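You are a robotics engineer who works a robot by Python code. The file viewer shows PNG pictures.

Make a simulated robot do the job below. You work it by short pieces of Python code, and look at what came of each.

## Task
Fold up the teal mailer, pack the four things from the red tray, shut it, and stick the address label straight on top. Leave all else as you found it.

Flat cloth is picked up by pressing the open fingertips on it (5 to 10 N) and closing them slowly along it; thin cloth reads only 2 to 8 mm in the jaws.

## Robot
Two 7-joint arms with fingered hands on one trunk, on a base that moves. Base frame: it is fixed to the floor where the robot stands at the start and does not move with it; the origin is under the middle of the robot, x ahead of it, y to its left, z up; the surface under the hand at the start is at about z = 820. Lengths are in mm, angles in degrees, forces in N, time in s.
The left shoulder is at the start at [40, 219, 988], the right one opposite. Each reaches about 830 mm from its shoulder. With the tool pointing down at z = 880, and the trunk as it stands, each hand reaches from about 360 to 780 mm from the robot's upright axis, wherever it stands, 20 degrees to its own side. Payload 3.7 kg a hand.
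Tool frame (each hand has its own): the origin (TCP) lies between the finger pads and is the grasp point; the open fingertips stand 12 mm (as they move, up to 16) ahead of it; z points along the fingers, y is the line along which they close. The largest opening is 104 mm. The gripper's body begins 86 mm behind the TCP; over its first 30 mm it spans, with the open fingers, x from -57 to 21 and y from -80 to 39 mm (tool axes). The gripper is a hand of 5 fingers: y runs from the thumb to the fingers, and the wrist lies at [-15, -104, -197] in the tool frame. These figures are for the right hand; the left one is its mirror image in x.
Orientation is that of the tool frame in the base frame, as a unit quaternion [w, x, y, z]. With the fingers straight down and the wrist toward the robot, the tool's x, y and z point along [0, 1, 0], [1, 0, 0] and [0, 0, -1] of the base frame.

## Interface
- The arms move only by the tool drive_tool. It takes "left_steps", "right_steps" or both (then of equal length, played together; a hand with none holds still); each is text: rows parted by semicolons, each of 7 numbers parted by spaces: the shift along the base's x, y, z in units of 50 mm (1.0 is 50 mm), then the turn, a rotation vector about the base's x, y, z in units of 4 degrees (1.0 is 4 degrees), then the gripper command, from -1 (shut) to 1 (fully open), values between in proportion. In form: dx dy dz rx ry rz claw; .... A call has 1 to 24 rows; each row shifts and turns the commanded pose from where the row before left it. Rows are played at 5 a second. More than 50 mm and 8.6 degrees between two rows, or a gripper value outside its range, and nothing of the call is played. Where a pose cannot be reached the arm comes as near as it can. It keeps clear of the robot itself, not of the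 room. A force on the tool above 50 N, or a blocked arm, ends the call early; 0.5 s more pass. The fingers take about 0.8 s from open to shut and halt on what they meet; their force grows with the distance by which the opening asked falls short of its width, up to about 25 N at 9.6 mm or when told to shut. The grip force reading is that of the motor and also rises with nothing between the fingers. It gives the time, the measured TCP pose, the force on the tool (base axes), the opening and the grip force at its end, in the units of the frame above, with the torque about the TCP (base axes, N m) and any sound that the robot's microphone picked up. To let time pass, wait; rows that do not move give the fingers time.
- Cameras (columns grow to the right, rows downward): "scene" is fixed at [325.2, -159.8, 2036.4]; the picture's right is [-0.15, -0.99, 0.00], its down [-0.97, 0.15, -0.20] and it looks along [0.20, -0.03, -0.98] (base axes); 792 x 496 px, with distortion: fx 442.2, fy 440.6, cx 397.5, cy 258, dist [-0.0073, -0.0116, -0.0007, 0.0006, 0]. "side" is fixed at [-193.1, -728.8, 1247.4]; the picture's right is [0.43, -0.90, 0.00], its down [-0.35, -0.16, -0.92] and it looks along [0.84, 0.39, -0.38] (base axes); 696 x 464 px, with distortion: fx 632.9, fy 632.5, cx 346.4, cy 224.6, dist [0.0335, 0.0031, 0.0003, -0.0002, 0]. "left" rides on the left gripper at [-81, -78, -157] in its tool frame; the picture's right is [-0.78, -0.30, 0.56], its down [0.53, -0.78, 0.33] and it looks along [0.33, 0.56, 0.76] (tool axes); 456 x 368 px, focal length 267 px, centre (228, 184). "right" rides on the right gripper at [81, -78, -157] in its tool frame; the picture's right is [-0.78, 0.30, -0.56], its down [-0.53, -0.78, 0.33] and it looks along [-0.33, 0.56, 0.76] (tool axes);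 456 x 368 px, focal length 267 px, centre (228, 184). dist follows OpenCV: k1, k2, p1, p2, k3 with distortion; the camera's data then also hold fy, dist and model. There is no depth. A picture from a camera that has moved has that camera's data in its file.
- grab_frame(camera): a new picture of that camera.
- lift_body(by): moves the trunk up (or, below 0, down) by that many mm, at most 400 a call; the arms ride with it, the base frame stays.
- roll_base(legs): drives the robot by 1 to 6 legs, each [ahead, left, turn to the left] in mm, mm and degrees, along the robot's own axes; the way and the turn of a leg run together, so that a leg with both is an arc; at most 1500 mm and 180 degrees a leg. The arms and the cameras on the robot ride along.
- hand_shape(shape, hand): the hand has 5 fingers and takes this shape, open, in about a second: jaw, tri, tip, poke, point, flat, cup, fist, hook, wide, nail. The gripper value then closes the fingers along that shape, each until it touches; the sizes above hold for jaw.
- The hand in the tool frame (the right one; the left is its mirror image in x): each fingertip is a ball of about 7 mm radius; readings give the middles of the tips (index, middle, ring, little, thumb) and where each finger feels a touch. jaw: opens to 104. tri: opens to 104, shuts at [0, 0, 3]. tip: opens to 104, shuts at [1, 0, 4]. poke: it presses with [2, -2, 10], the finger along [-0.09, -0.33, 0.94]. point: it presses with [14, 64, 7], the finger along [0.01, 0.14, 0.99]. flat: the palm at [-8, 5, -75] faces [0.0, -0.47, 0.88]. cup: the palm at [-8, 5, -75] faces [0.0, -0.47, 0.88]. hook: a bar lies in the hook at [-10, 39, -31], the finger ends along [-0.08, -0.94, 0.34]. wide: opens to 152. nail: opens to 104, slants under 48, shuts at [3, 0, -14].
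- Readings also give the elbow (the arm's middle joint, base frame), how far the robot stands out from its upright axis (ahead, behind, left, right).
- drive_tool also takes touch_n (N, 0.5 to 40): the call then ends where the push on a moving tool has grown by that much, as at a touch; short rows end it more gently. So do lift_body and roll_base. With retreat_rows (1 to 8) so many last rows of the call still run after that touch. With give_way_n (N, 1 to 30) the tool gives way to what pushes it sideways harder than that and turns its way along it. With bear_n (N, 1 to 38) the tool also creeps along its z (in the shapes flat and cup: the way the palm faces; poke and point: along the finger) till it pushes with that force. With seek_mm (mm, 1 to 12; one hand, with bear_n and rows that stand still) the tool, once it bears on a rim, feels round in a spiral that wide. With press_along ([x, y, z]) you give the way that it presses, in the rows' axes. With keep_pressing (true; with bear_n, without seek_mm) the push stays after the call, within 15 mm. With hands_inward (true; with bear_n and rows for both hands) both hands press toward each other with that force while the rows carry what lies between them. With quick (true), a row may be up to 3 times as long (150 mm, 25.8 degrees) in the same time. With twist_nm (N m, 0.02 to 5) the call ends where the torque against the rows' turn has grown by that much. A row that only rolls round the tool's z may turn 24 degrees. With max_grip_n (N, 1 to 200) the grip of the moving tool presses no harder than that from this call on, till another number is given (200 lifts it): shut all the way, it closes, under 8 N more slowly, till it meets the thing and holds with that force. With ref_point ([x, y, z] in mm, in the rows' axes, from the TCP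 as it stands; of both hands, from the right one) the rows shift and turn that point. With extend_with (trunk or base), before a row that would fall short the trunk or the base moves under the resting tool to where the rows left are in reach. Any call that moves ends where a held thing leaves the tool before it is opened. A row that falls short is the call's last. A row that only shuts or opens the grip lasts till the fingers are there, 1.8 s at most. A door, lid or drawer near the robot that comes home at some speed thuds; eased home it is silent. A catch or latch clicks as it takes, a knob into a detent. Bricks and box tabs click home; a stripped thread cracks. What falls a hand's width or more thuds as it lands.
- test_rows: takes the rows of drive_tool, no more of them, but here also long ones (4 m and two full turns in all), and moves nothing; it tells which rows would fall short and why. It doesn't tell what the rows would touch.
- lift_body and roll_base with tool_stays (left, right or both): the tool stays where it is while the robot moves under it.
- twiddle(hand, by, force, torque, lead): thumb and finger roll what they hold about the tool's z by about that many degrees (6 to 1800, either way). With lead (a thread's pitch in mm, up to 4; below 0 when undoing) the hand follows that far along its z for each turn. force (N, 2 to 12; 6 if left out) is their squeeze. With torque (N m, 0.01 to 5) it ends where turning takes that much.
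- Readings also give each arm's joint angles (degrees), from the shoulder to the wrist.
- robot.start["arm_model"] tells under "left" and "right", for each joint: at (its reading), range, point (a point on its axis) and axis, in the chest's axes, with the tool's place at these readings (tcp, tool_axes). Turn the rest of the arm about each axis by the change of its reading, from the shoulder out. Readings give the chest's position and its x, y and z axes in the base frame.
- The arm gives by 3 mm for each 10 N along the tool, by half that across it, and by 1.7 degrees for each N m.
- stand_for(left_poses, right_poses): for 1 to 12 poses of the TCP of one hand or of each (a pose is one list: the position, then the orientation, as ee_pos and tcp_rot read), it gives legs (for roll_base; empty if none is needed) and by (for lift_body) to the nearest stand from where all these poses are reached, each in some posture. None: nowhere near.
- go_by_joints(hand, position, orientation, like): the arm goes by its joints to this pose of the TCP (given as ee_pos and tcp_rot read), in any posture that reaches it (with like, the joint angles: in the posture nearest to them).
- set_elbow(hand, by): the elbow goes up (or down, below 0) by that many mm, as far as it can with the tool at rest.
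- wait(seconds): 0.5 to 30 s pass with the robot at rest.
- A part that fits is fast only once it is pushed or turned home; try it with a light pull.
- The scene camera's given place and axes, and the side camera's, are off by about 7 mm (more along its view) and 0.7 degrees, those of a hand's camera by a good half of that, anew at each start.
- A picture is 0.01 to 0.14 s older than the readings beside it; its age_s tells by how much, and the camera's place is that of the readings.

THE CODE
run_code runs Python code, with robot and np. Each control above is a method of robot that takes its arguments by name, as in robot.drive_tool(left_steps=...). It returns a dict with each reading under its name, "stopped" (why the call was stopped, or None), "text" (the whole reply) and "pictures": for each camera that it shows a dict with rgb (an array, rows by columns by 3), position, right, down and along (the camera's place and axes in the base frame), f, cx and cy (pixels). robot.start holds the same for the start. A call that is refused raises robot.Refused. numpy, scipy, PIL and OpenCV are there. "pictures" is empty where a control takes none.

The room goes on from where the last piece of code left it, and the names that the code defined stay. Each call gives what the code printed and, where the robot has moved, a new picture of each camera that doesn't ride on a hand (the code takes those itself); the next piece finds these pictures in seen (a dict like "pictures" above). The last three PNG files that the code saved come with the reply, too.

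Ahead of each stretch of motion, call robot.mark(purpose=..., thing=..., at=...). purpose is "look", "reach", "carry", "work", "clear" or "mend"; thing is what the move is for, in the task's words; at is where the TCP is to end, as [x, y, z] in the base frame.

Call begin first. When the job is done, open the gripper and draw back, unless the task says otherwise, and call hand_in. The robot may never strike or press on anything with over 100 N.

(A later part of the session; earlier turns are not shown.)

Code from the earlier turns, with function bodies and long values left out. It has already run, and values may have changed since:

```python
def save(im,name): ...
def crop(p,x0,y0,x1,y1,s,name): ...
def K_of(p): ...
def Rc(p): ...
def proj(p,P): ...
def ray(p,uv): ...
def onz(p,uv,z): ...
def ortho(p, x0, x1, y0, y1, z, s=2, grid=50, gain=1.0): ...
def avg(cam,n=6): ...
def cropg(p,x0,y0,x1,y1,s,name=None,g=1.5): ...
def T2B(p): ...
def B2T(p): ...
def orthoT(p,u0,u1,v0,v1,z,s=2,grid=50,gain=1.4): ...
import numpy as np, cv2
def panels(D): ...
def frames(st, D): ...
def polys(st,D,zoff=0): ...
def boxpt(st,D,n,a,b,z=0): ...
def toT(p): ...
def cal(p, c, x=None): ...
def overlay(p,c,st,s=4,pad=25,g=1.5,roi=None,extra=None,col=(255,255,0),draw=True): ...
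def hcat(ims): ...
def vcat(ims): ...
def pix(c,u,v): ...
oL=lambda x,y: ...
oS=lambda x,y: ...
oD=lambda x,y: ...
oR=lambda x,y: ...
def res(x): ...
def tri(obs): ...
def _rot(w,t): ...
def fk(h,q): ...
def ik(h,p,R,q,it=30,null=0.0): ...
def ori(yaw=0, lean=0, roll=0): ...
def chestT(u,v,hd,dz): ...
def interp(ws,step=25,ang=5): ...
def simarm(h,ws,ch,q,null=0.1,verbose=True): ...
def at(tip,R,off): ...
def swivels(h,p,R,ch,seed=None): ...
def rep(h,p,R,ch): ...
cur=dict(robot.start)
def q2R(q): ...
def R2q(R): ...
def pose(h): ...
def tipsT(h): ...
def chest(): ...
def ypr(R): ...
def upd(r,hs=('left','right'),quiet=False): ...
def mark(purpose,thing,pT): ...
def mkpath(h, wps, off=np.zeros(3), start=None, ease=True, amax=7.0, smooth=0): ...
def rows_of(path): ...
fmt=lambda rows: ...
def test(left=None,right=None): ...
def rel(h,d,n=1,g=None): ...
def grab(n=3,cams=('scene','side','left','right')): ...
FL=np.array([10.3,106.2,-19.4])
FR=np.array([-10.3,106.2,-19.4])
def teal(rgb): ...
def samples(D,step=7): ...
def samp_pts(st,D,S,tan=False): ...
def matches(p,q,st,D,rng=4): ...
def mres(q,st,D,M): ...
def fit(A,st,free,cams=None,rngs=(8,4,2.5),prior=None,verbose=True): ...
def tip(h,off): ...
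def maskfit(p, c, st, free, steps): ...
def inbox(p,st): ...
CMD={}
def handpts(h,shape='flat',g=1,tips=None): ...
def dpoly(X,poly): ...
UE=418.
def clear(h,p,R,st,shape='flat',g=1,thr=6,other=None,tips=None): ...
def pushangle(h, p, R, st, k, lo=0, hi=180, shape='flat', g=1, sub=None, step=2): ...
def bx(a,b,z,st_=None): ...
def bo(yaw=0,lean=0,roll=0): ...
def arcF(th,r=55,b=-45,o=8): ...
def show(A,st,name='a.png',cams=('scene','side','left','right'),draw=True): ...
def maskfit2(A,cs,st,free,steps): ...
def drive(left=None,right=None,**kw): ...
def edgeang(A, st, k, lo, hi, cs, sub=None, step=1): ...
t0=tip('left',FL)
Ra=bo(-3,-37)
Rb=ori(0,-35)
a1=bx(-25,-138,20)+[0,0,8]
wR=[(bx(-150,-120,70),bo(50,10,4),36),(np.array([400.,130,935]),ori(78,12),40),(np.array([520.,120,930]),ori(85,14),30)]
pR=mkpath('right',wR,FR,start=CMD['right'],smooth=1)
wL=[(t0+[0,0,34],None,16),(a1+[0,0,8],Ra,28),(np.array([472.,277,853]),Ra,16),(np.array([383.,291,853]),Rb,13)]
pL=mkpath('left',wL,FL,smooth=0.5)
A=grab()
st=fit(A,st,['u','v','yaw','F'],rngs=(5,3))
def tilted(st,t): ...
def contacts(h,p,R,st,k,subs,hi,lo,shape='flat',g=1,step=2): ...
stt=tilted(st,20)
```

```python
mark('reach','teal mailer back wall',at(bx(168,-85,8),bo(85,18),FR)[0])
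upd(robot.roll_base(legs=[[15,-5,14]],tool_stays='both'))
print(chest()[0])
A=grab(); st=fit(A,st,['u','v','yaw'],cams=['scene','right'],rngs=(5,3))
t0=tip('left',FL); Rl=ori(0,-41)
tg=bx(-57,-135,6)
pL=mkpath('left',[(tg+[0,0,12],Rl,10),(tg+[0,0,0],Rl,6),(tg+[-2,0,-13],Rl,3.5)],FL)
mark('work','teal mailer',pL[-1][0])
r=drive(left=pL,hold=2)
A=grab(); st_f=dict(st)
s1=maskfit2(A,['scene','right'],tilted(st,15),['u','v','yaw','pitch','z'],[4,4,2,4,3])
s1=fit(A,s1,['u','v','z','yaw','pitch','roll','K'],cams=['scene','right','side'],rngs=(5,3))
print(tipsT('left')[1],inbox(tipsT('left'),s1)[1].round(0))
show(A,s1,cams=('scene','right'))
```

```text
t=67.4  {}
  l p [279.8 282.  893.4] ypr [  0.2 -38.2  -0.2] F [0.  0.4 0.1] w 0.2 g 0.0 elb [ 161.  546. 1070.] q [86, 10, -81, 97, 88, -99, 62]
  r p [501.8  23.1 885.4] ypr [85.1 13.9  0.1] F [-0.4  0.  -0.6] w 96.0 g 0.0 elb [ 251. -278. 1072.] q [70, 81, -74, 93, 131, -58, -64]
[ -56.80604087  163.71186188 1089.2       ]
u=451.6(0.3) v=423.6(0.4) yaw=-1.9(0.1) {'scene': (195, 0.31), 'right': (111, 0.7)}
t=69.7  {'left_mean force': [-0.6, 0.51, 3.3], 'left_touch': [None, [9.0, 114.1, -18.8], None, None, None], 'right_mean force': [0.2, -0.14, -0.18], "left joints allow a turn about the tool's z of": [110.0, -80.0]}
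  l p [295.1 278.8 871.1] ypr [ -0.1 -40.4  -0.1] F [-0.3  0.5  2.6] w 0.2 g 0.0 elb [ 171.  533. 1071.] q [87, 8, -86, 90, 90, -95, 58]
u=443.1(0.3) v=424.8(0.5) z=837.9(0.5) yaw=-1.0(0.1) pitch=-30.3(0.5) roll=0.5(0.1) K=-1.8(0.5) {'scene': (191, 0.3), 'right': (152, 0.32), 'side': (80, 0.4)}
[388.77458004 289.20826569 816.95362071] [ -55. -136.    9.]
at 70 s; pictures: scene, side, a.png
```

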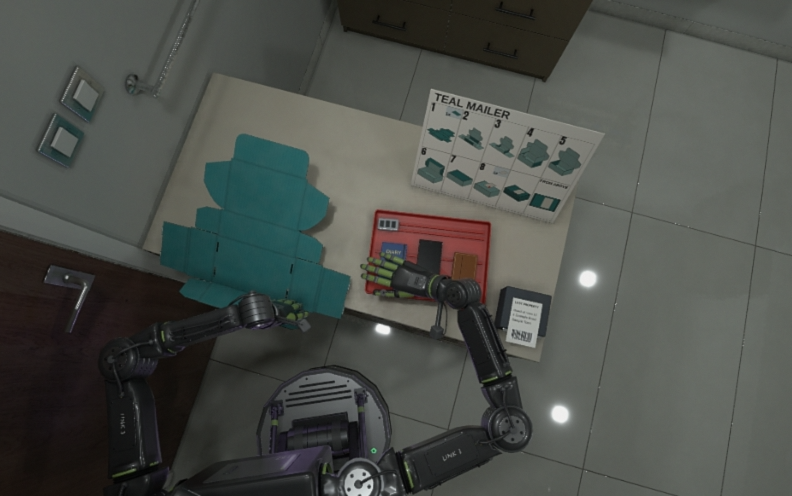

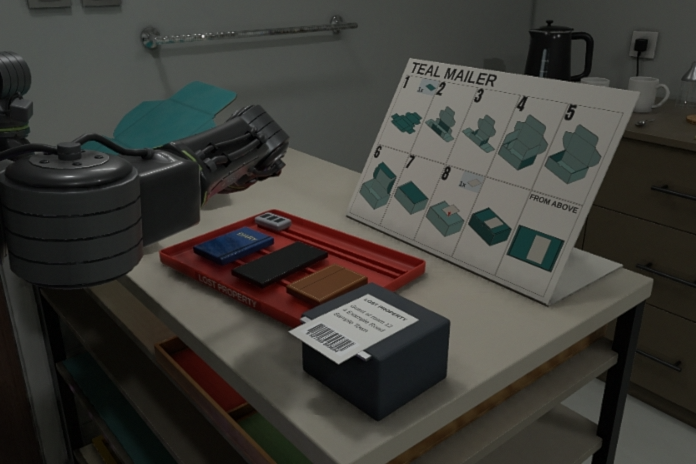

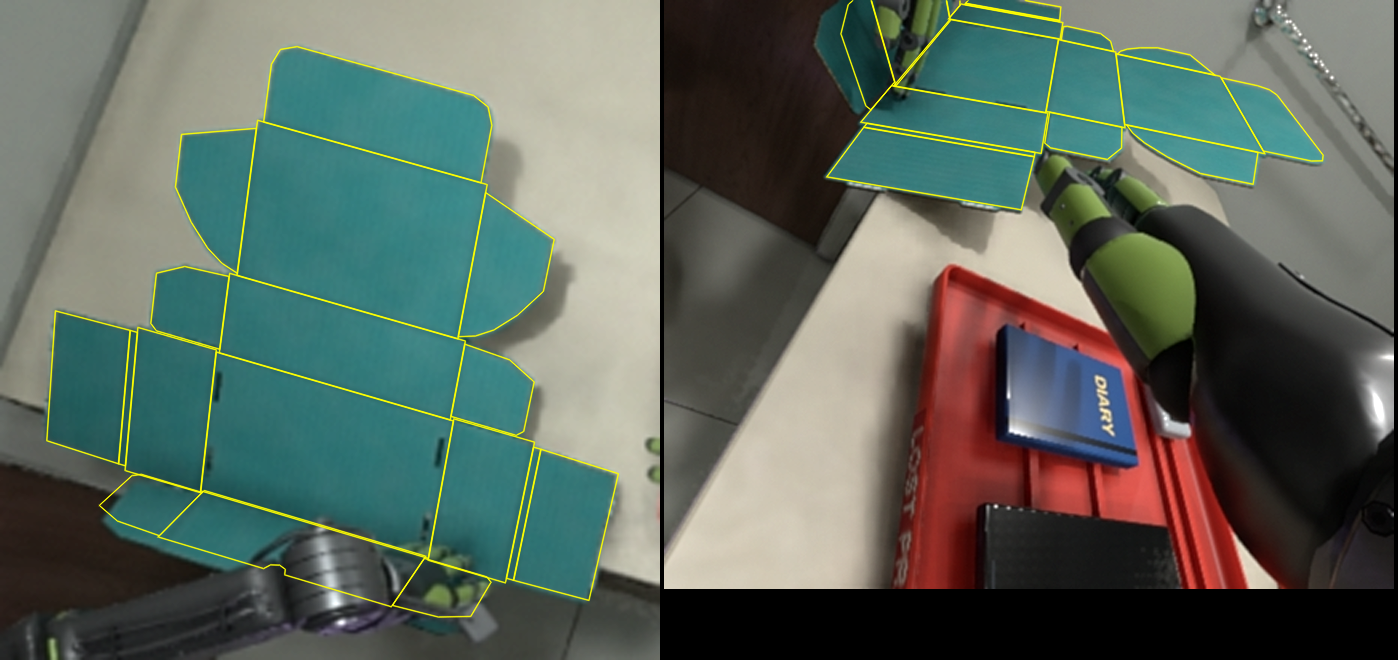

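```python
e=edgeang(A,s1,'F',40,90,['scene','side','right','left'],sub=['F','EFr','EFl'])
s1=fit(A,dict(s1,F=60),['F','EFr','EFl'],cams=['scene','right','left'],rngs=(6,3))
print(clear('left',*pose('left'),s1,thr=30,tips=cur['left_fingertips']))
st=dict(st_f,u=447.5,v=424.8,yaw=-1.0,F=s1['F'])
wR=[(bx(150,-250,50),bo(85,18),30),(bx(165,-170,26),bo(85,20),26),(bx(175,-70,24),bo(85,23,-6),22)]
pR=mkpath('right',wR,FR,smooth=0.6)
test(right=pR)
for p,R,g in pR: print(inbox(p+R@FR,st).round(0),clear('right',p,R,s1,thr=14,other=pose('left')))
print(contacts('right',*pR[-1][:2],st,'K',['K','L','EKr','Wr'],100,0))
save(hcat([cropg(A['left'],0,0,456,368,1.6),cropg(A['side'],0,60,260,250,3)]),'a.png')
```

```text
F {'scene': (58.0, 1.48), 'side': (65.0, 3.04), 'right': (66.0, 1.18), 'left': (63.0, 1.67)}
F=67.7(2.4) EFr=-4.9(5.6) EFl=-5.4(2.3) {'scene': (191, 0.27), 'right': (153, 0.29), 'left': (4, 0.18)}
{'base': 'ring0:13', 'F': 'ring0:16', 'EFr': 'mid0:13', 'Sr': 'mid0:3', 'Ur': 'idx0:29', 'table': 'mid0:23'}
right 13 every row is in reach
right fingertips at the last pose, as now bent (base frame): [[687.0, 65.0, 845.0], [712.0, 61.0, 846.0], [726.0, 42.0, 850.0], [730.0, 9.0, 855.0], [639.0, 42.0, 848.0]]
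[[  79. -303.  108.]] {}
[[  88. -296.  100.]] {}
[[ 107. -282.   85.]] {}
[[ 126. -268.   69.]] {}
[[ 144. -252.   54.]] {}
[[ 153. -232.   45.]] {}
[[ 158. -209.   38.]] {}
[[ 162. -186.   31.]] {}
[[ 166. -163.   26.]] {}
[[ 168. -143.   25.]] {}
[[ 170. -122.   25.]] {}
[[ 172. -101.   25.]] {}
[[174. -80.  24.]] {}
[[175. -70.  24.]] {'Ir': 'cam:8'}
{'K': (24, 'idx3'), 'L': (24, 'mid3'), 'EKr': (48, 'thumb4'), 'Wr': (34, 'mid7')}
at 70 s; pictures: scene, side, a.png
```

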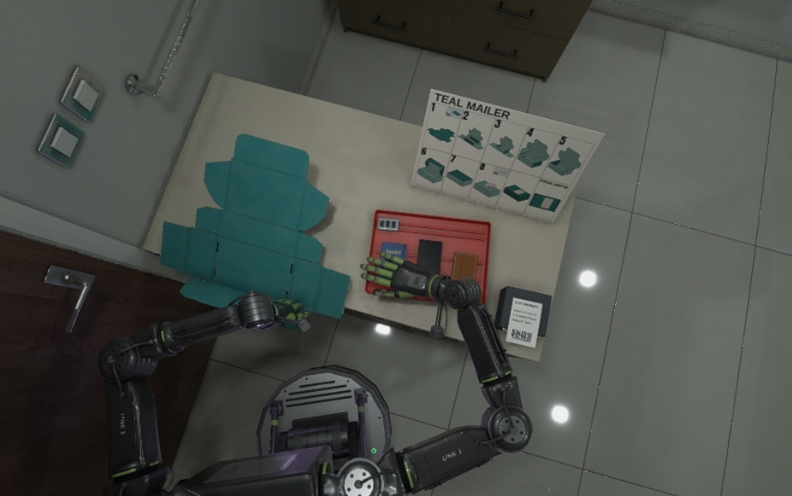

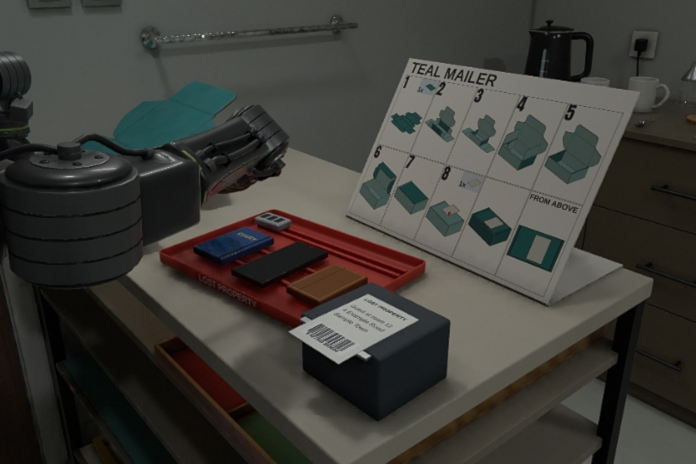

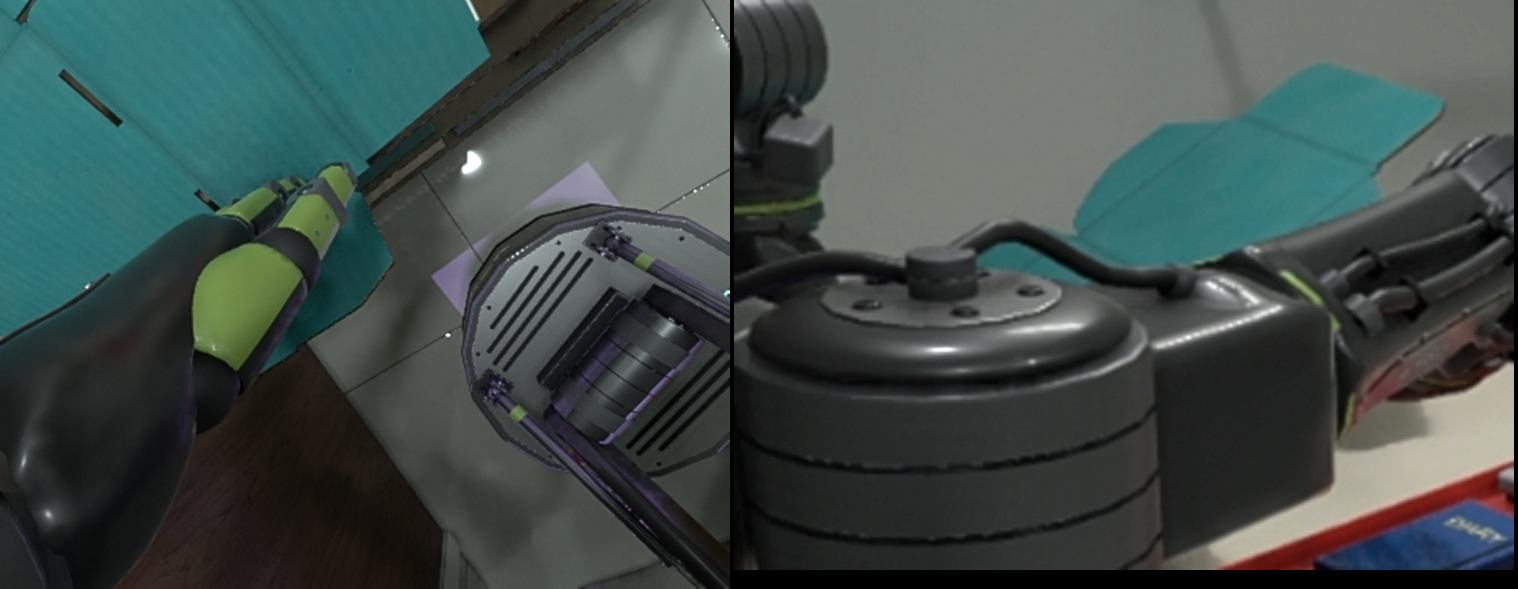

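```python
st['F']=63
wR=[(bx(150,-250,46),bo(85,17),30),(bx(165,-170,18),bo(85,19),26),(bx(176,-72,12),bo(85,20,-3),22)]
pR=mkpath('right',wR,FR,smooth=0.6)
print([clear('right',p,R,s1,thr=10) for p,R,g in pR[-4:]],contacts('right',*pR[-1][:2],st,'K',['K','L','EKr','Wr'],100,0))
mark('reach','teal mailer back wall',pR[-1][0])
r=drive(right=pR)
t0=tip('left',FL); Rl=ori(0,-12)
pL=mkpath('left',[(t0+[2,0,14],None,4),(t0+[22,20,50],None,16),(bx(0,-45,58),ori(0,-20),24),(bx(2,-40,36),Rl,14)],FL,smooth=0.6)
mark('reach','teal mailer',pL[-1][0]-[0,0,30])
r=drive(left=pL)
A=grab()
s1=maskfit2(A,['scene','side'],tilted(st,16),['u','v','yaw','pitch','z','roll'],[4,4,2,4,3,2])
s1=fit(A,s1,['u','v','z','yaw','pitch','roll','K','F'],cams=['scene','left','side'],rngs=(5,3))
print(tipsT('left')[1],inbox(tipsT('left'),s1)[1].round(0))
show(A,s1,cams=('scene','left'))
```

```text
[{'table': 'idx0:7'}, {'table': 'idx0:6'}, {'table': 'idx0:4'}, {'table': 'idx0:4'}] {'K': (18, 'idx3'), 'L': (18, 'mid3'), 'EKr': (42, 'thumb3'), 'Wr': (30, 'mid7')}
t=72.8  {'left_touch': [None, [8.0, 116.9, -21.9], None, None, None], "right joints allow a turn about the tool's z of": [20.0, -30.0]}
  r p [604.3 260.4 779.6] ypr [84.1 19.9 -3. ] F [ 0.6 -0.4 -0.2] w 96.0 g 0.0 elb [363. -81. 991.] q [67, 37, -77, 56, 127, -42, -71]
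t=75.9  {'right_touch': [None, [-10.0, 51.4, -77.7], None, None, None], "left joints allow a turn about the tool's z of": [150.0, -150.0]}
  l p [341.1 373.6 859.8] ypr [ -0.  -12.5   0.1] F [ 0.3  0.  -0.4] w 0.2 g 0.0 elb [ 100.  620. 1067.] q [85, 28, -86, 108, 65, -79, 58]
u=442.9(0.4) v=426.1(0.5) z=835.4(1.5) yaw=-0.4(0.1) pitch=-14.2(0.9) roll=-1.1(0.2) K=-3.4(0.9) F=63.0(1.7) {'scene': (173, 0.19), 'left': (43, 0.74), 'side': (99, 0.31)}
[449.39220699 383.8417161  855.62151852] [ 12. -43.  17.]
at 76 s; pictures: scene, side, a.png
```

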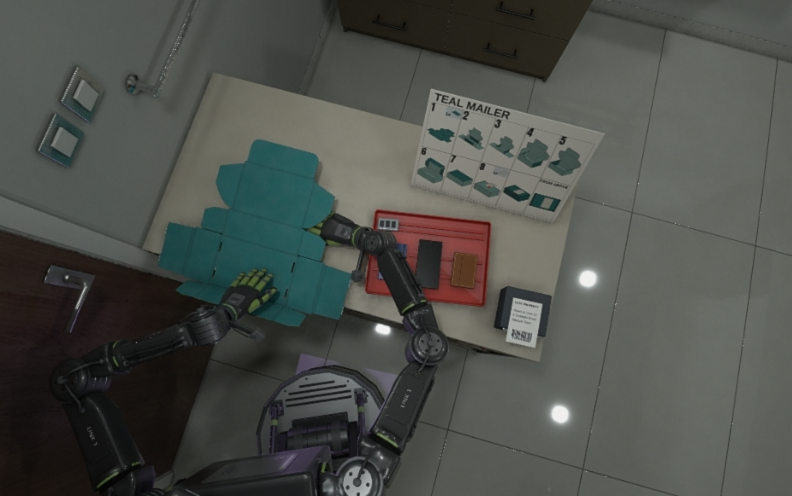

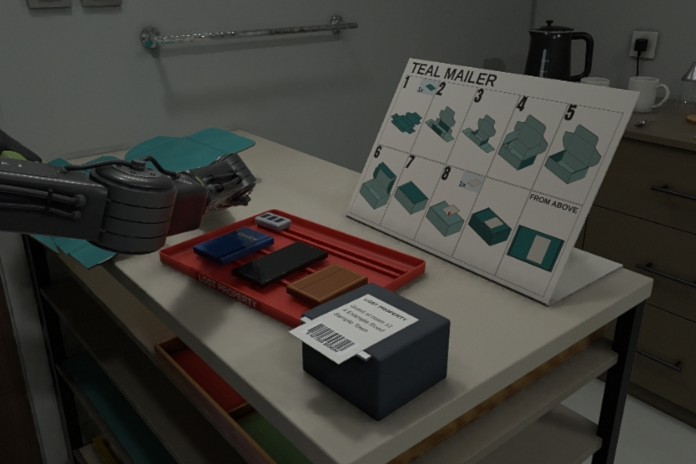

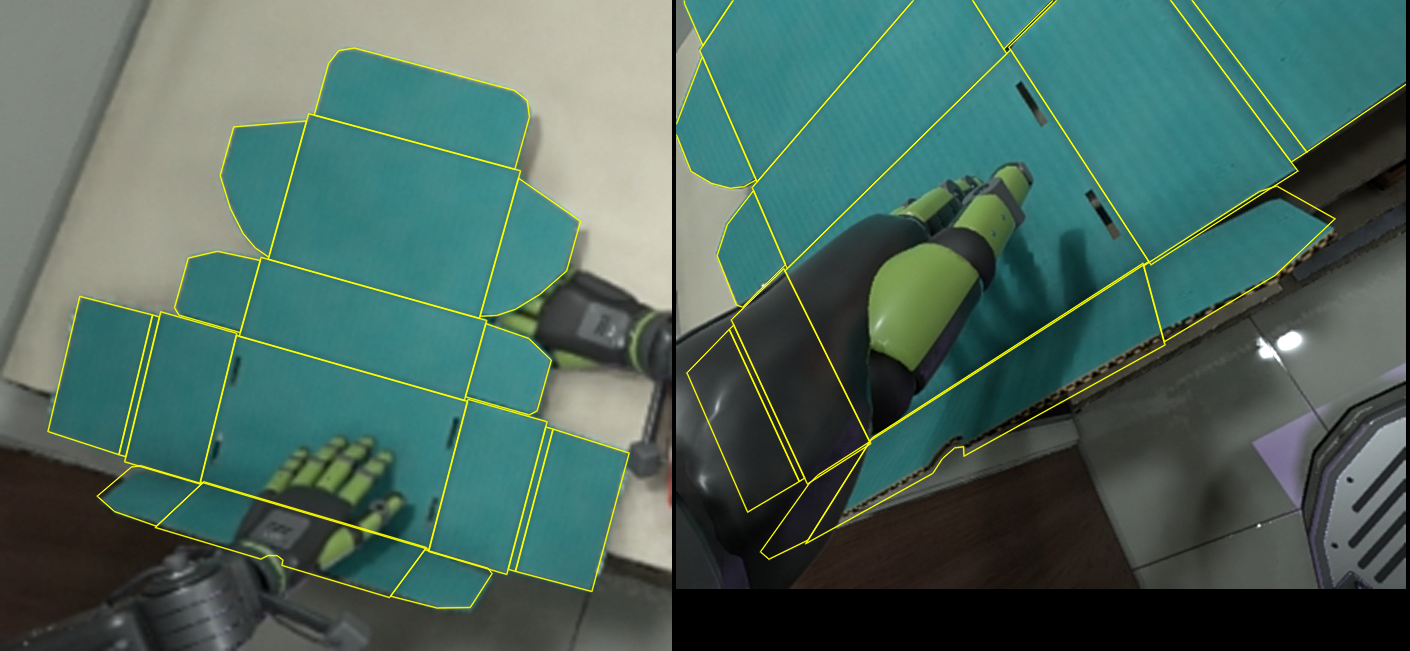

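```python
st=dict(st,u=445,v=426,yaw=-0.4,F=65)
for a in(6,12):
  for ln in(-8,0):
    p,R=at(bx(a,-40,6),ori(0,ln),FL); print(a,ln,clear('left',p,R,dict(st,K=140,L=5),thr=30))
Rl=ori(0,-5)
pL=mkpath('left',[(bx(9,-42,14),Rl,9)],FL,amax=4)
mark('work','teal mailer back wall',pL[-1][0]-[0,0,10])
r=drive(left=pL,hold=8,bear_n=20,press_along=[0,0,-1],keep_pressing=True)
A=grab()
s1=maskfit2(A,['scene','side'],dict(st,K=22),['u','v','yaw','K'],[4,4,2,5])
s1=fit(A,s1,['u','v','z','yaw','pitch','K','L','Wr','EKr'],cams=['scene','left','side'],rngs=(5,3))
print(tipsT('left')[1],inbox(tipsT('left'),s1)[1].round(0))
```

```text
6 -8 {'base': 'mid0:-0', 'F': 'thumb5:16', 'K': 'mid2:24', 'L': 'palm:-18', 'T': 'wrist:-25', 'Wr': 'thumb5:21', 'table': 'mid0:2'}
6 0 {'base': 'mid0:-0', 'F': 'thumb5:-1', 'K': 'mid2:27', 'L': 'palm:1', 'T': 'wrist:-21', 'EFr': 'thumb4:24', 'table': 'mid0:2'}
12 -8 {'base': 'mid0:-0', 'F': 'thumb5:20', 'K': 'mid3:20', 'L': 'palm:-20', 'T': 'wrist:-23', 'Wr': 'thumb5:19', 'table': 'mid0:2'}
12 0 {'base': 'mid0:-0', 'F': 'thumb5:2', 'K': 'mid2:23', 'L': 'palm:-4', 'T': 'wrist:-26', 'EFr': 'thumb5:27', 'table': 'mid0:2'}
t=78.8  {'left_mean force': [-6.95, 3.79, 14.65], 'left_still pressing with': 20, 'left_touch': [None, [10.8, 108.7, -18.3], [32.8, 98.5, -18.0], None, [-17.5, -12.6, -74.4]], 'right_mean force': [1.95, -2.02, -3.65], 'right_touch': [[14.0, 51.1, -69.2], [-8.2, 53.2, -75.0], None, None, [42.9, 58.5, -54.5]], "left joints allow a turn about the tool's z of": [200.0, -130.0]}
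  l p [349.9 372.6 808.2] ypr [ 0.1 -0.5  0.1] F [-7.9  1.2 17.3] w 95.9 g 0.0 elb [  81.  628. 1024.] q [76, 32, -90, 114, 43, -70, 65]
u=448.3(0.4) v=425.6(0.5) z=828.3(0.7) yaw=-0.5(0.1) pitch=-3.5(0.5) K=18.6(1.2) L=-2.3(0.9) Wr=11.5(2.5) EKr=12.8(2.7) {'scene': (172, 0.21), 'left': (53, 0.41), 'side': (86, 0.42)}
[459.34186016 383.9367477  829.73798388] [ 12. -42.   1.]
at 79 s; pictures: scene, side
```

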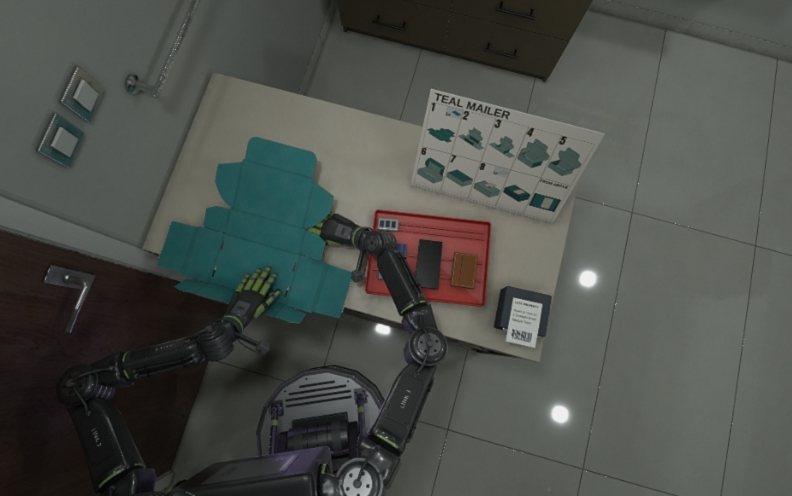

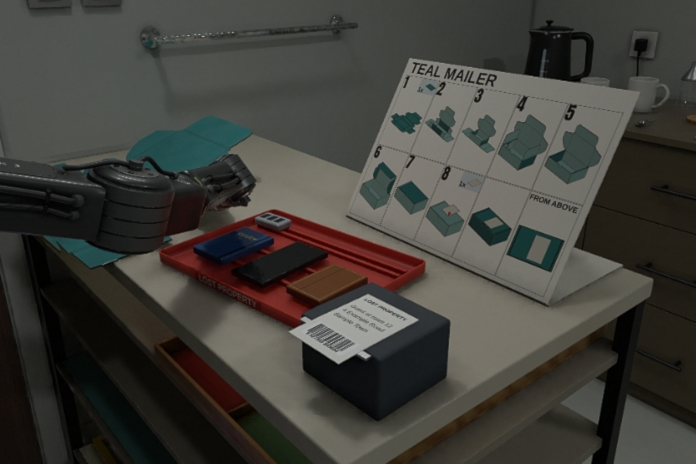

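```python
st=dict(st,u=449,v=425.6,yaw=-0.5,K=20)
W=[(185,-55,30,24,-8),(178,-35,48,26,-10),(157,-25,56,24,-8),(135,-22,53,20,-5),(113,-22,48,16,0)]
wR=[(bx(a,b,z),bo(85,ln,rl),11) for a,b,z,ln,rl in W]
pR=mkpath('right',wR,FR,start=CMD['right'],smooth=0.7)
mark('work','teal mailer back wall',pR[-1][0])
r=drive(right=pR,hold=3)
A=grab()
s1=maskfit2(A,['scene','side'],dict(st,K=100),['u','v','yaw','K','L'],[4,4,2,6,6])
s1=fit(A,s1,['u','v','z','yaw','pitch','K','L','T','Wr','Wl','EKr'],cams=['scene','left','side'],rngs=(5,3))
print(inbox(tipsT('left'),s1)[1].round(0),inbox(tipsT('right'),s1).round(0))
show(A,s1)
```

```text
t=82.2  {'left_mean force': [1.6, 1.91, 19.23], 'left_still pressing with': 20, 'left_touch': [None, [10.0, 107.2, -16.3], None, None, [-14.5, -16.3, -75.8]], 'right_mean force': [2.91, -0.77, 0.62], 'right_touch': [None, None, None, None, [46.9, 51.6, -44.0]], "right joints allow a turn about the tool's z of": [10.0, -50.0]}
  r p [542.9 310.5 825.4] ypr [84.1 15.9 -0.2] F [2.9 1.  0.1] w 96.0 g 0.0 elb [ 373.  -82. 1040.] q [79, 39, -91, 73, 120, -35, -47]
u=449.5(0.3) v=429.0(0.7) z=823.8(0.7) yaw=0.6(0.1) pitch=0.2(0.4) K=102.3(3.2) L=9.6(7.1) T=-0.0(10.0) Wr=0.0(10.0) Wl=1.3(9.4) EKr=-0.7(1.7) {'scene': (137, 0.2), 'left': (9, 0.56), 'side': (21, 0.15)}
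[ 10. -45.   4.] [[ 90. -33.  52.]
 [113. -25.  49.]
 [134. -36.  52.]
 [153. -62.  59.]
 [ 55. -74.  63.]]
at 82 s; pictures: scene, side, a.png
```

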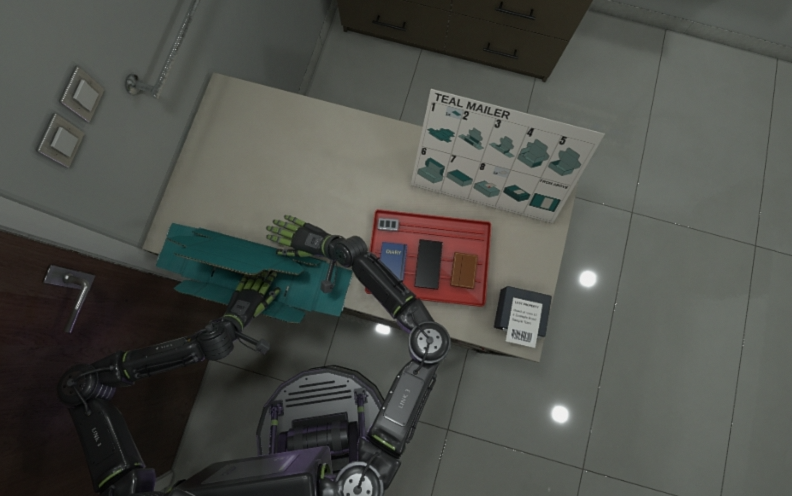

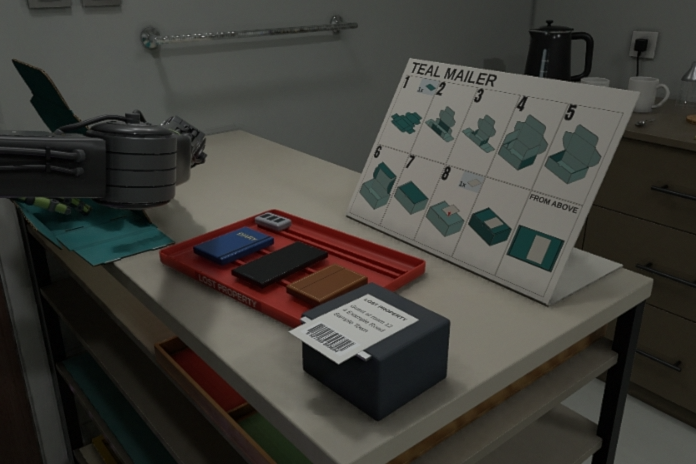

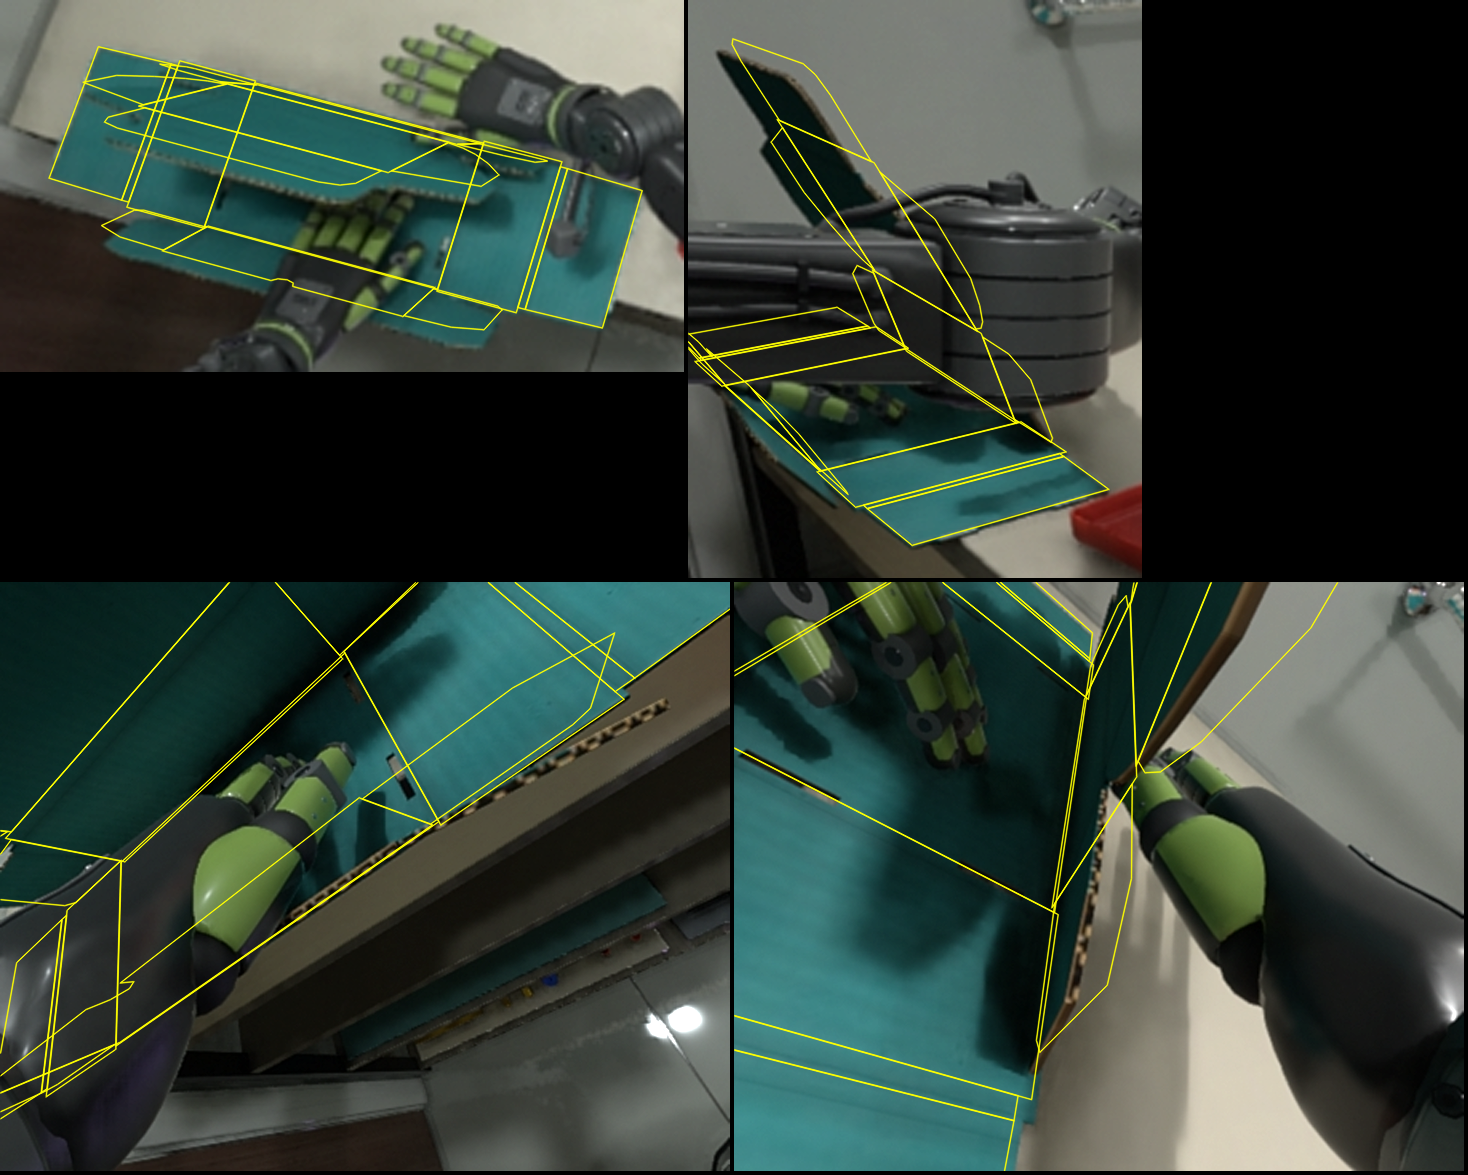

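```python
st=dict(st,u=449.5,v=428,yaw=0.2,K=113,F=48)
wR=[(bx(98,-24,39),bo(85,12,0),8),(bx(85,-24,27),bo(85,10,0),6)]
pR=mkpath('right',wR,FR,start=CMD['right'])
print(contacts('right',*pR[-1][:2],st,'K',['K','L','EKr','Wr'],160,90))
mark('work','teal mailer back wall',pR[-1][0])
r=drive(right=pR,hold=3)
for i in range(2):
    r=robot.wait(seconds=2); upd(r,quiet=True); print(r['time'],B2T(r['right_mean force']).round(2),B2T(r['left_mean force']).round(2),r.get('left_touch'))
A=grab()
e=edgeang(A,st,'K',115,150,['scene','side','right'],sub=['K','EKr'])
e=edgeang(A,st,'K',115,150,['scene','side'],sub=['L','T','Wr','Wl'])
print(inbox(tipsT('right'),st).round(0))
st['K']=135; show(A,st,cams=('scene','right'))
```

```text
{'K': (138, 'thumb0'), 'L': (126, 'thumb2'), 'EKr': (124, 'thumb3'), 'Wr': (124, 'thumb3')}
t=84.7  {'left_mean force': [2.57, 1.52, 19.34], 'left_still pressing with': 20, 'left_touch': [None, [9.3, 106.1, -15.9], None, None, None], 'right_mean force': [0.91, -0.91, 2.59], 'right_touch': [None, None, None, None, [38.6, 62.0, -39.4]], "right joints allow a turn about the tool's z of": [10.0, -70.0]}
  r p [515.2 305.5 814.6] ypr [84.8 10.4  0.2] F [2.4 0.1 2. ] w 96.0 g 0.0 elb [ 375.  -84. 1052.] q [82, 39, -97, 79, 113, -35, -36]
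86.7 [2.   0.62 1.95] [ 1.69  2.46 19.07] [None, [10.8, 107.0, -16.4], None, None, [-16.0, -16.1, -76.1]]
88.7 [ 2.44 -0.31  2.17] [ 0.72  2.4  18.97] [None, [11.2, 105.9, -15.4], None, None, None]
K {'scene': (140.0, 1.09), 'side': (134.0, 1.65), 'right': (124.0, 1.79)}
K {'scene': (136.0, 6.11), 'side': (137.0, 2.59)}
[[ 62. -32.  34.]
 [ 84. -24.  29.]
 [106. -34.  33.]
 [126. -59.  42.]
 [ 36. -71.  49.]]
at 89 s; pictures: scene, side, a.png
```

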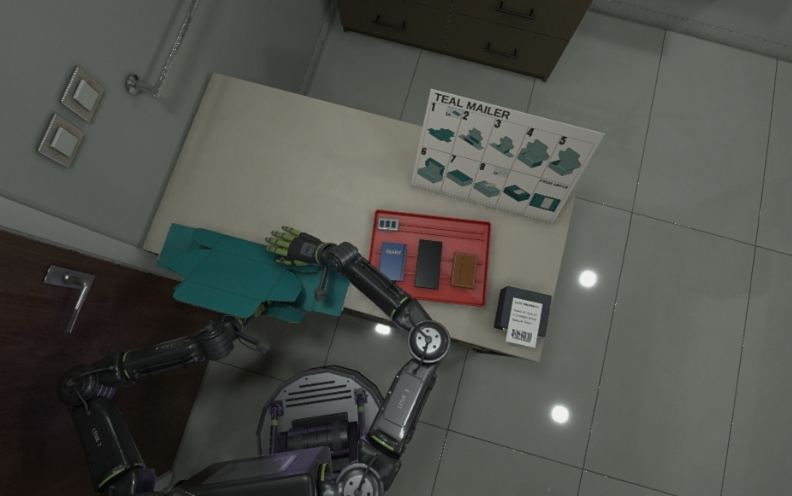

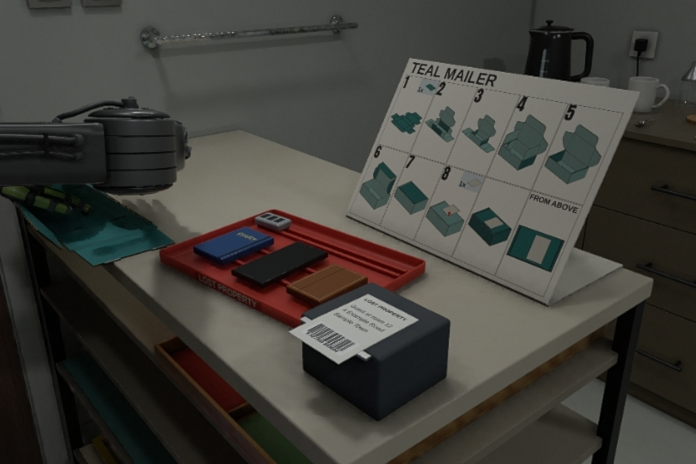

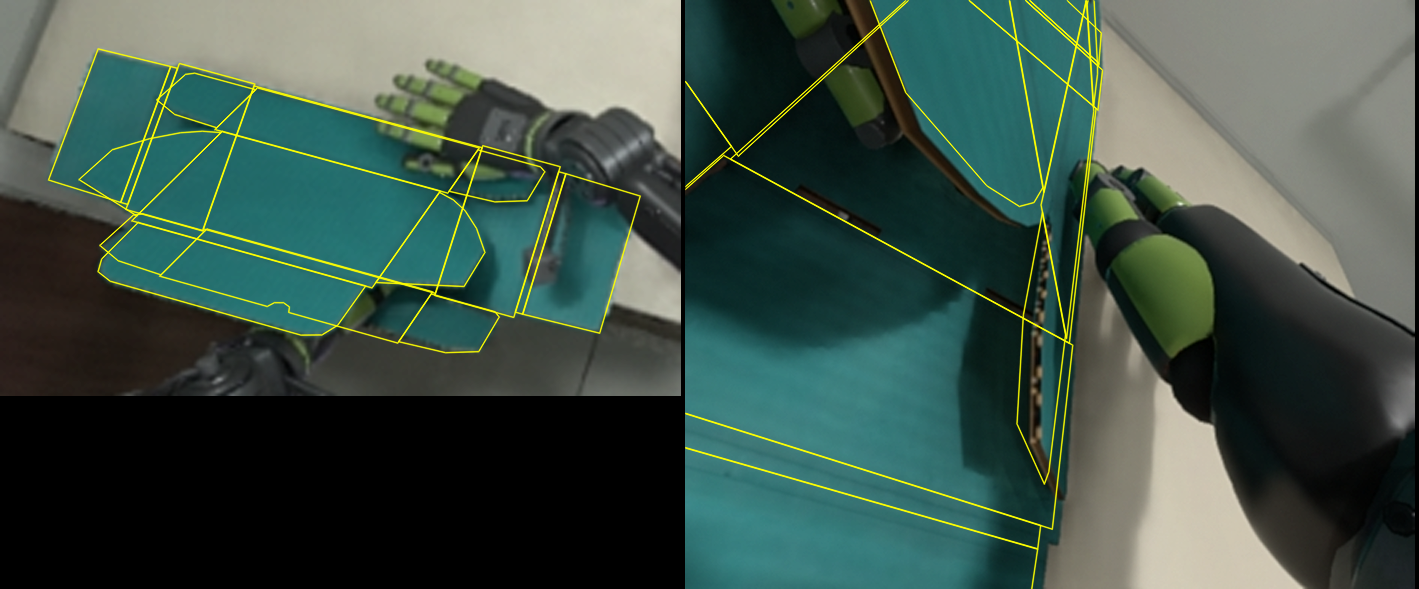

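```python
W=[(113,-35,44,14),(140,-80,42,17),(150,-125,32,18),(140,-158,24,18)]
wR=[(bx(a,b,z),bo(85,ln,0),18) for a,b,z,ln in W]
pR=mkpath('right',wR,FR,start=CMD['right'],smooth=0.6)
mark('reach','teal mailer right back ear',pR[-1][0])
r=drive(right=pR)
for i in range(3):
    A={c:avg(c,1) for c in('scene','side')}
    print(cur['time'],end=' '); e=edgeang(A,st,'K',35,100,['scene','side'],sub=['L','T','Wr','Wl'])
    if i<2: upd(robot.wait(seconds=1.0),quiet=True)
A=grab(); st['K']=e['scene'][0]
s1=fit(A,st,['u','v','yaw','K','L','T','Wr','Wl','EKr','EKl','F'],cams=['scene','side','right'],rngs=(5,3))
print(cur.get('right_touch'))
show(A,s1)
```

```text
t=91.9  {'left_still pressing with': 20, 'left_touch': [None, [10.4, 106.5, -15.8], None, None, None], "right joints allow a turn about the tool's z of": [20.0, -60.0]}
  r p [572.1 177.5 795.9] ypr [84.9 17.9 -0.1] F [ 0.2  0.2 -0.2] w 96.0 g 0.0 elb [ 346. -155. 1014.] q [68, 52, -80, 69, 132, -46, -70]
91.9 K {'scene': (98.0, 12.18), 'side': (72.0, 4.89)}
92.9 K {'scene': (98.0, 12.17), 'side': (72.0, 4.99)}
93.9 K {'scene': (98.0, 11.67), 'side': (72.0, 5.15)}
u=450.5(0.3) v=428.3(0.6) yaw=0.9(0.1) K=97.2(1.4) L=1.7(2.2) T=-0.8(1.3) Wr=-0.0(10.0) Wl=2.5(1.1) EKr=-0.0(1.4) EKl=1.6(1.5) F=40.9(13.4) {'scene': (142, 0.18), 'side': (0, None), 'right': (15, 0.29)}
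None
at 94 s; pictures: scene, side, a.png
```

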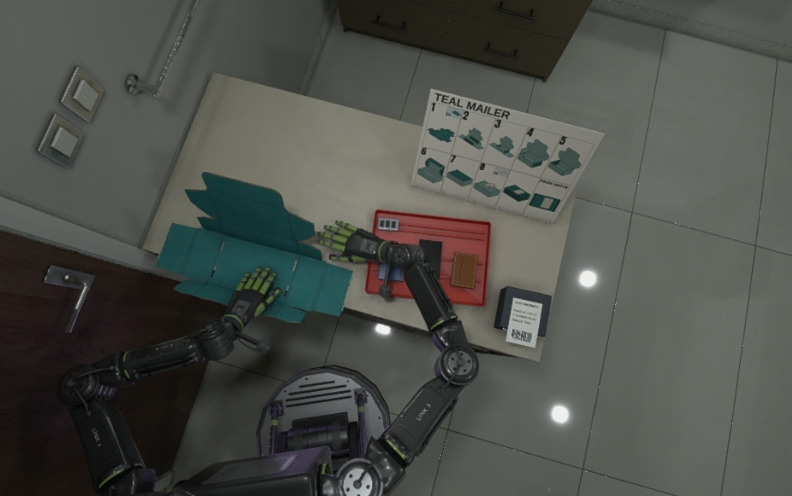

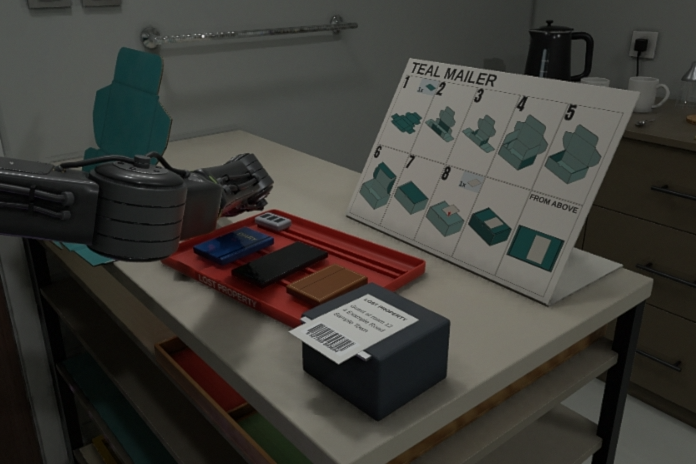

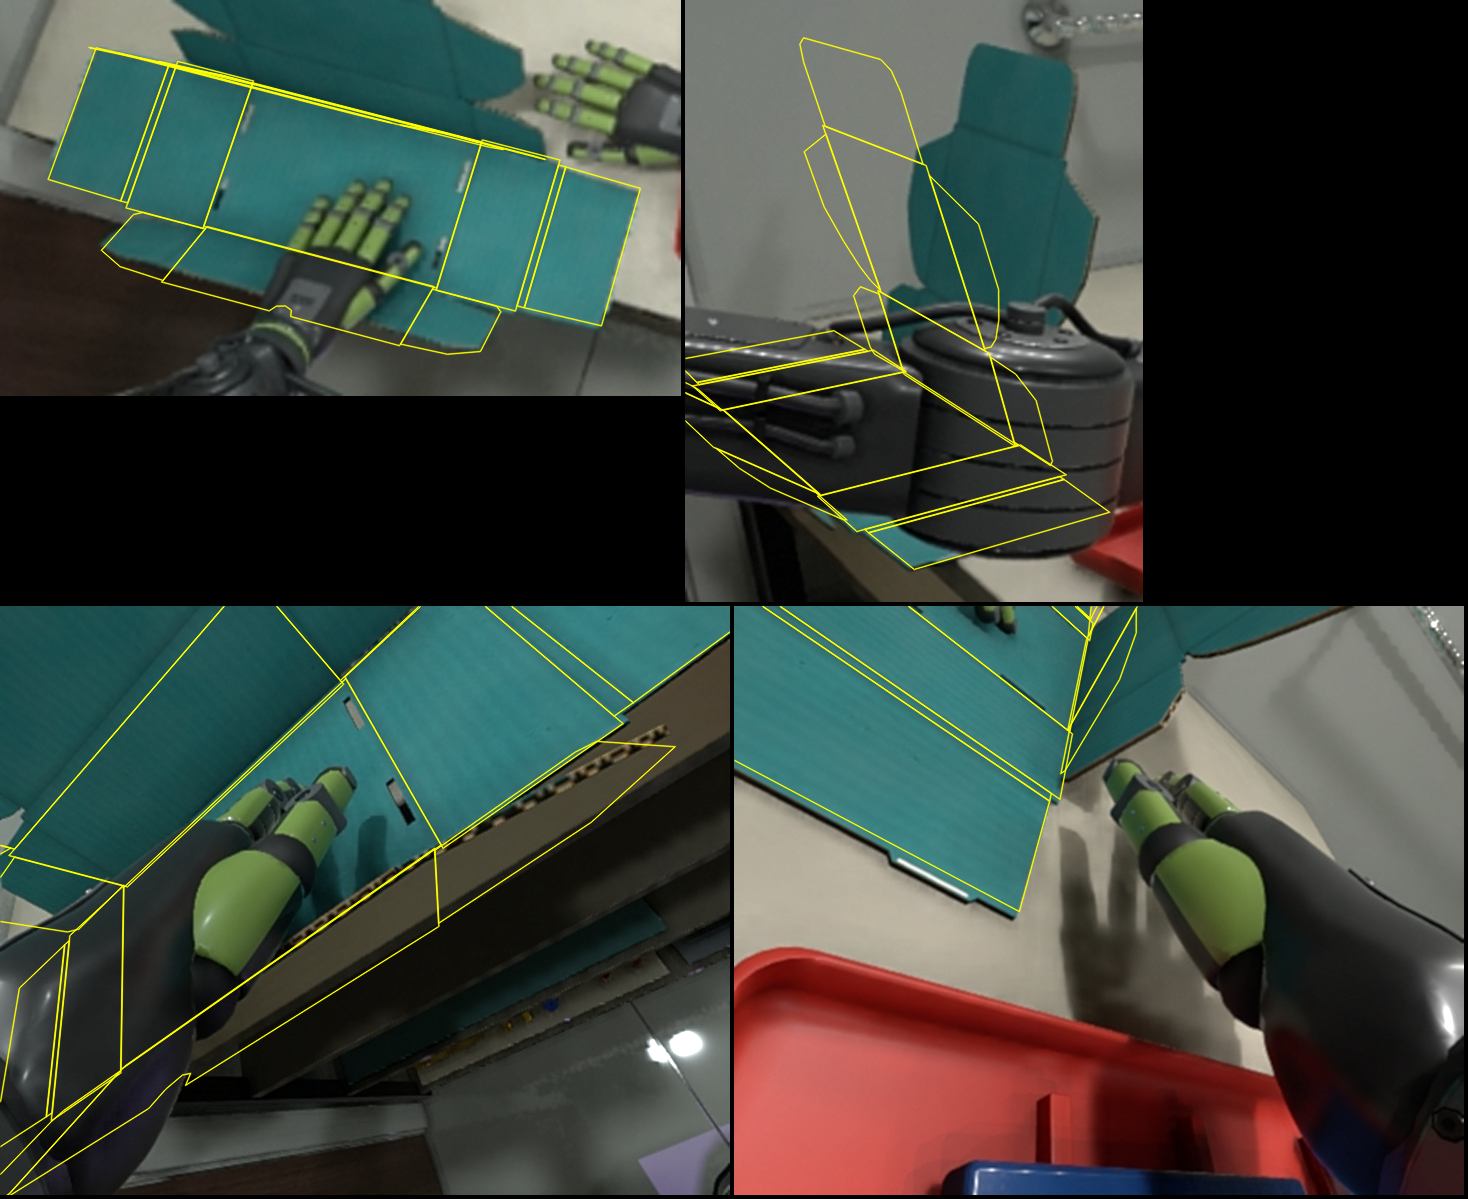

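```python
st=dict(st,u=450,v=428.3,yaw=0.7,K=72,F=48)
W=[(112,-157,24,18,16),(85,-157,26,17,10),(63,-146,29,16,10),(47,-128,32,15,10),(36,-114,34,15,10),(31,-92,33,15,9),(31,-73,32,15,7)]
wR=[(bx(a,b,z),bo(85,ln,0),sp) for a,b,z,ln,sp in W]
pR=mkpath('right',wR,FR,start=CMD['right'],smooth=0.5)
test(right=pR)
print(clear('right',*pR[-1][:2],dict(st,K=65,EKr=135),other=pose('left')))
mark('work','teal mailer right back ear',pR[-1][0])
r=drive(right=pR,hold=3)
A=grab()
e=edgeang(A,st,'K',45,95,['scene','side'],sub=['L','T','Wr','Wl']); st['K']=e['side'][0]
e=edgeang(A,st,'EKr',60,160,['scene','left','right'],step=2); st['EKr']=e['left'][0]
print(inbox(tipsT('right'),st).round(0))
show(A,st)
```

```text
right 18 every row is in reach
right fingertips at the last pose, as now bent (base frame): [[562.0, 124.0, 858.0], [587.0, 123.0, 854.0], [602.0, 104.0, 857.0], [610.0, 72.0, 864.0], [516.0, 99.0, 869.0]]
{'EKr': 'ring0:-4', 'other': 'idx0-idx1:20'}
t=98.6  {'left_mean force': [1.62, 1.71, 19.5], 'left_still pressing with': 20, 'left_touch': [None, [9.4, 107.3, -16.3], None, None, [-15.2, -15.6, -76.1]], 'right_mean force': [-0.38, -0.32, 0.82], 'right_touch': [None, None, [-38.0, 104.4, -22.6], None, None], "right joints allow a turn about the tool's z of": [0.0, -150.0]}
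  r p [464.  260.8 809.1] ypr [86.  15.3 -0.4] F [0.  0.1 0.1] w 0.4 g 0.0 elb [ 353. -157. 1051.] q [79, 52, -96, 97, 108, -27, -34]
K {'scene': (63.0, 7.16), 'side': (61.0, 7.11)}
EKr {'scene': (142.0, 1.72), 'left': (86.0, 3.56), 'right': (66.0, 3.62)}
[[   7.  -81.   36.]
 [  30.  -72.   33.]
 [  51.  -82.   35.]
 [  72. -108.   43.]
 [ -25. -123.   47.]]
at 99 s; pictures: scene, side, a.png
```

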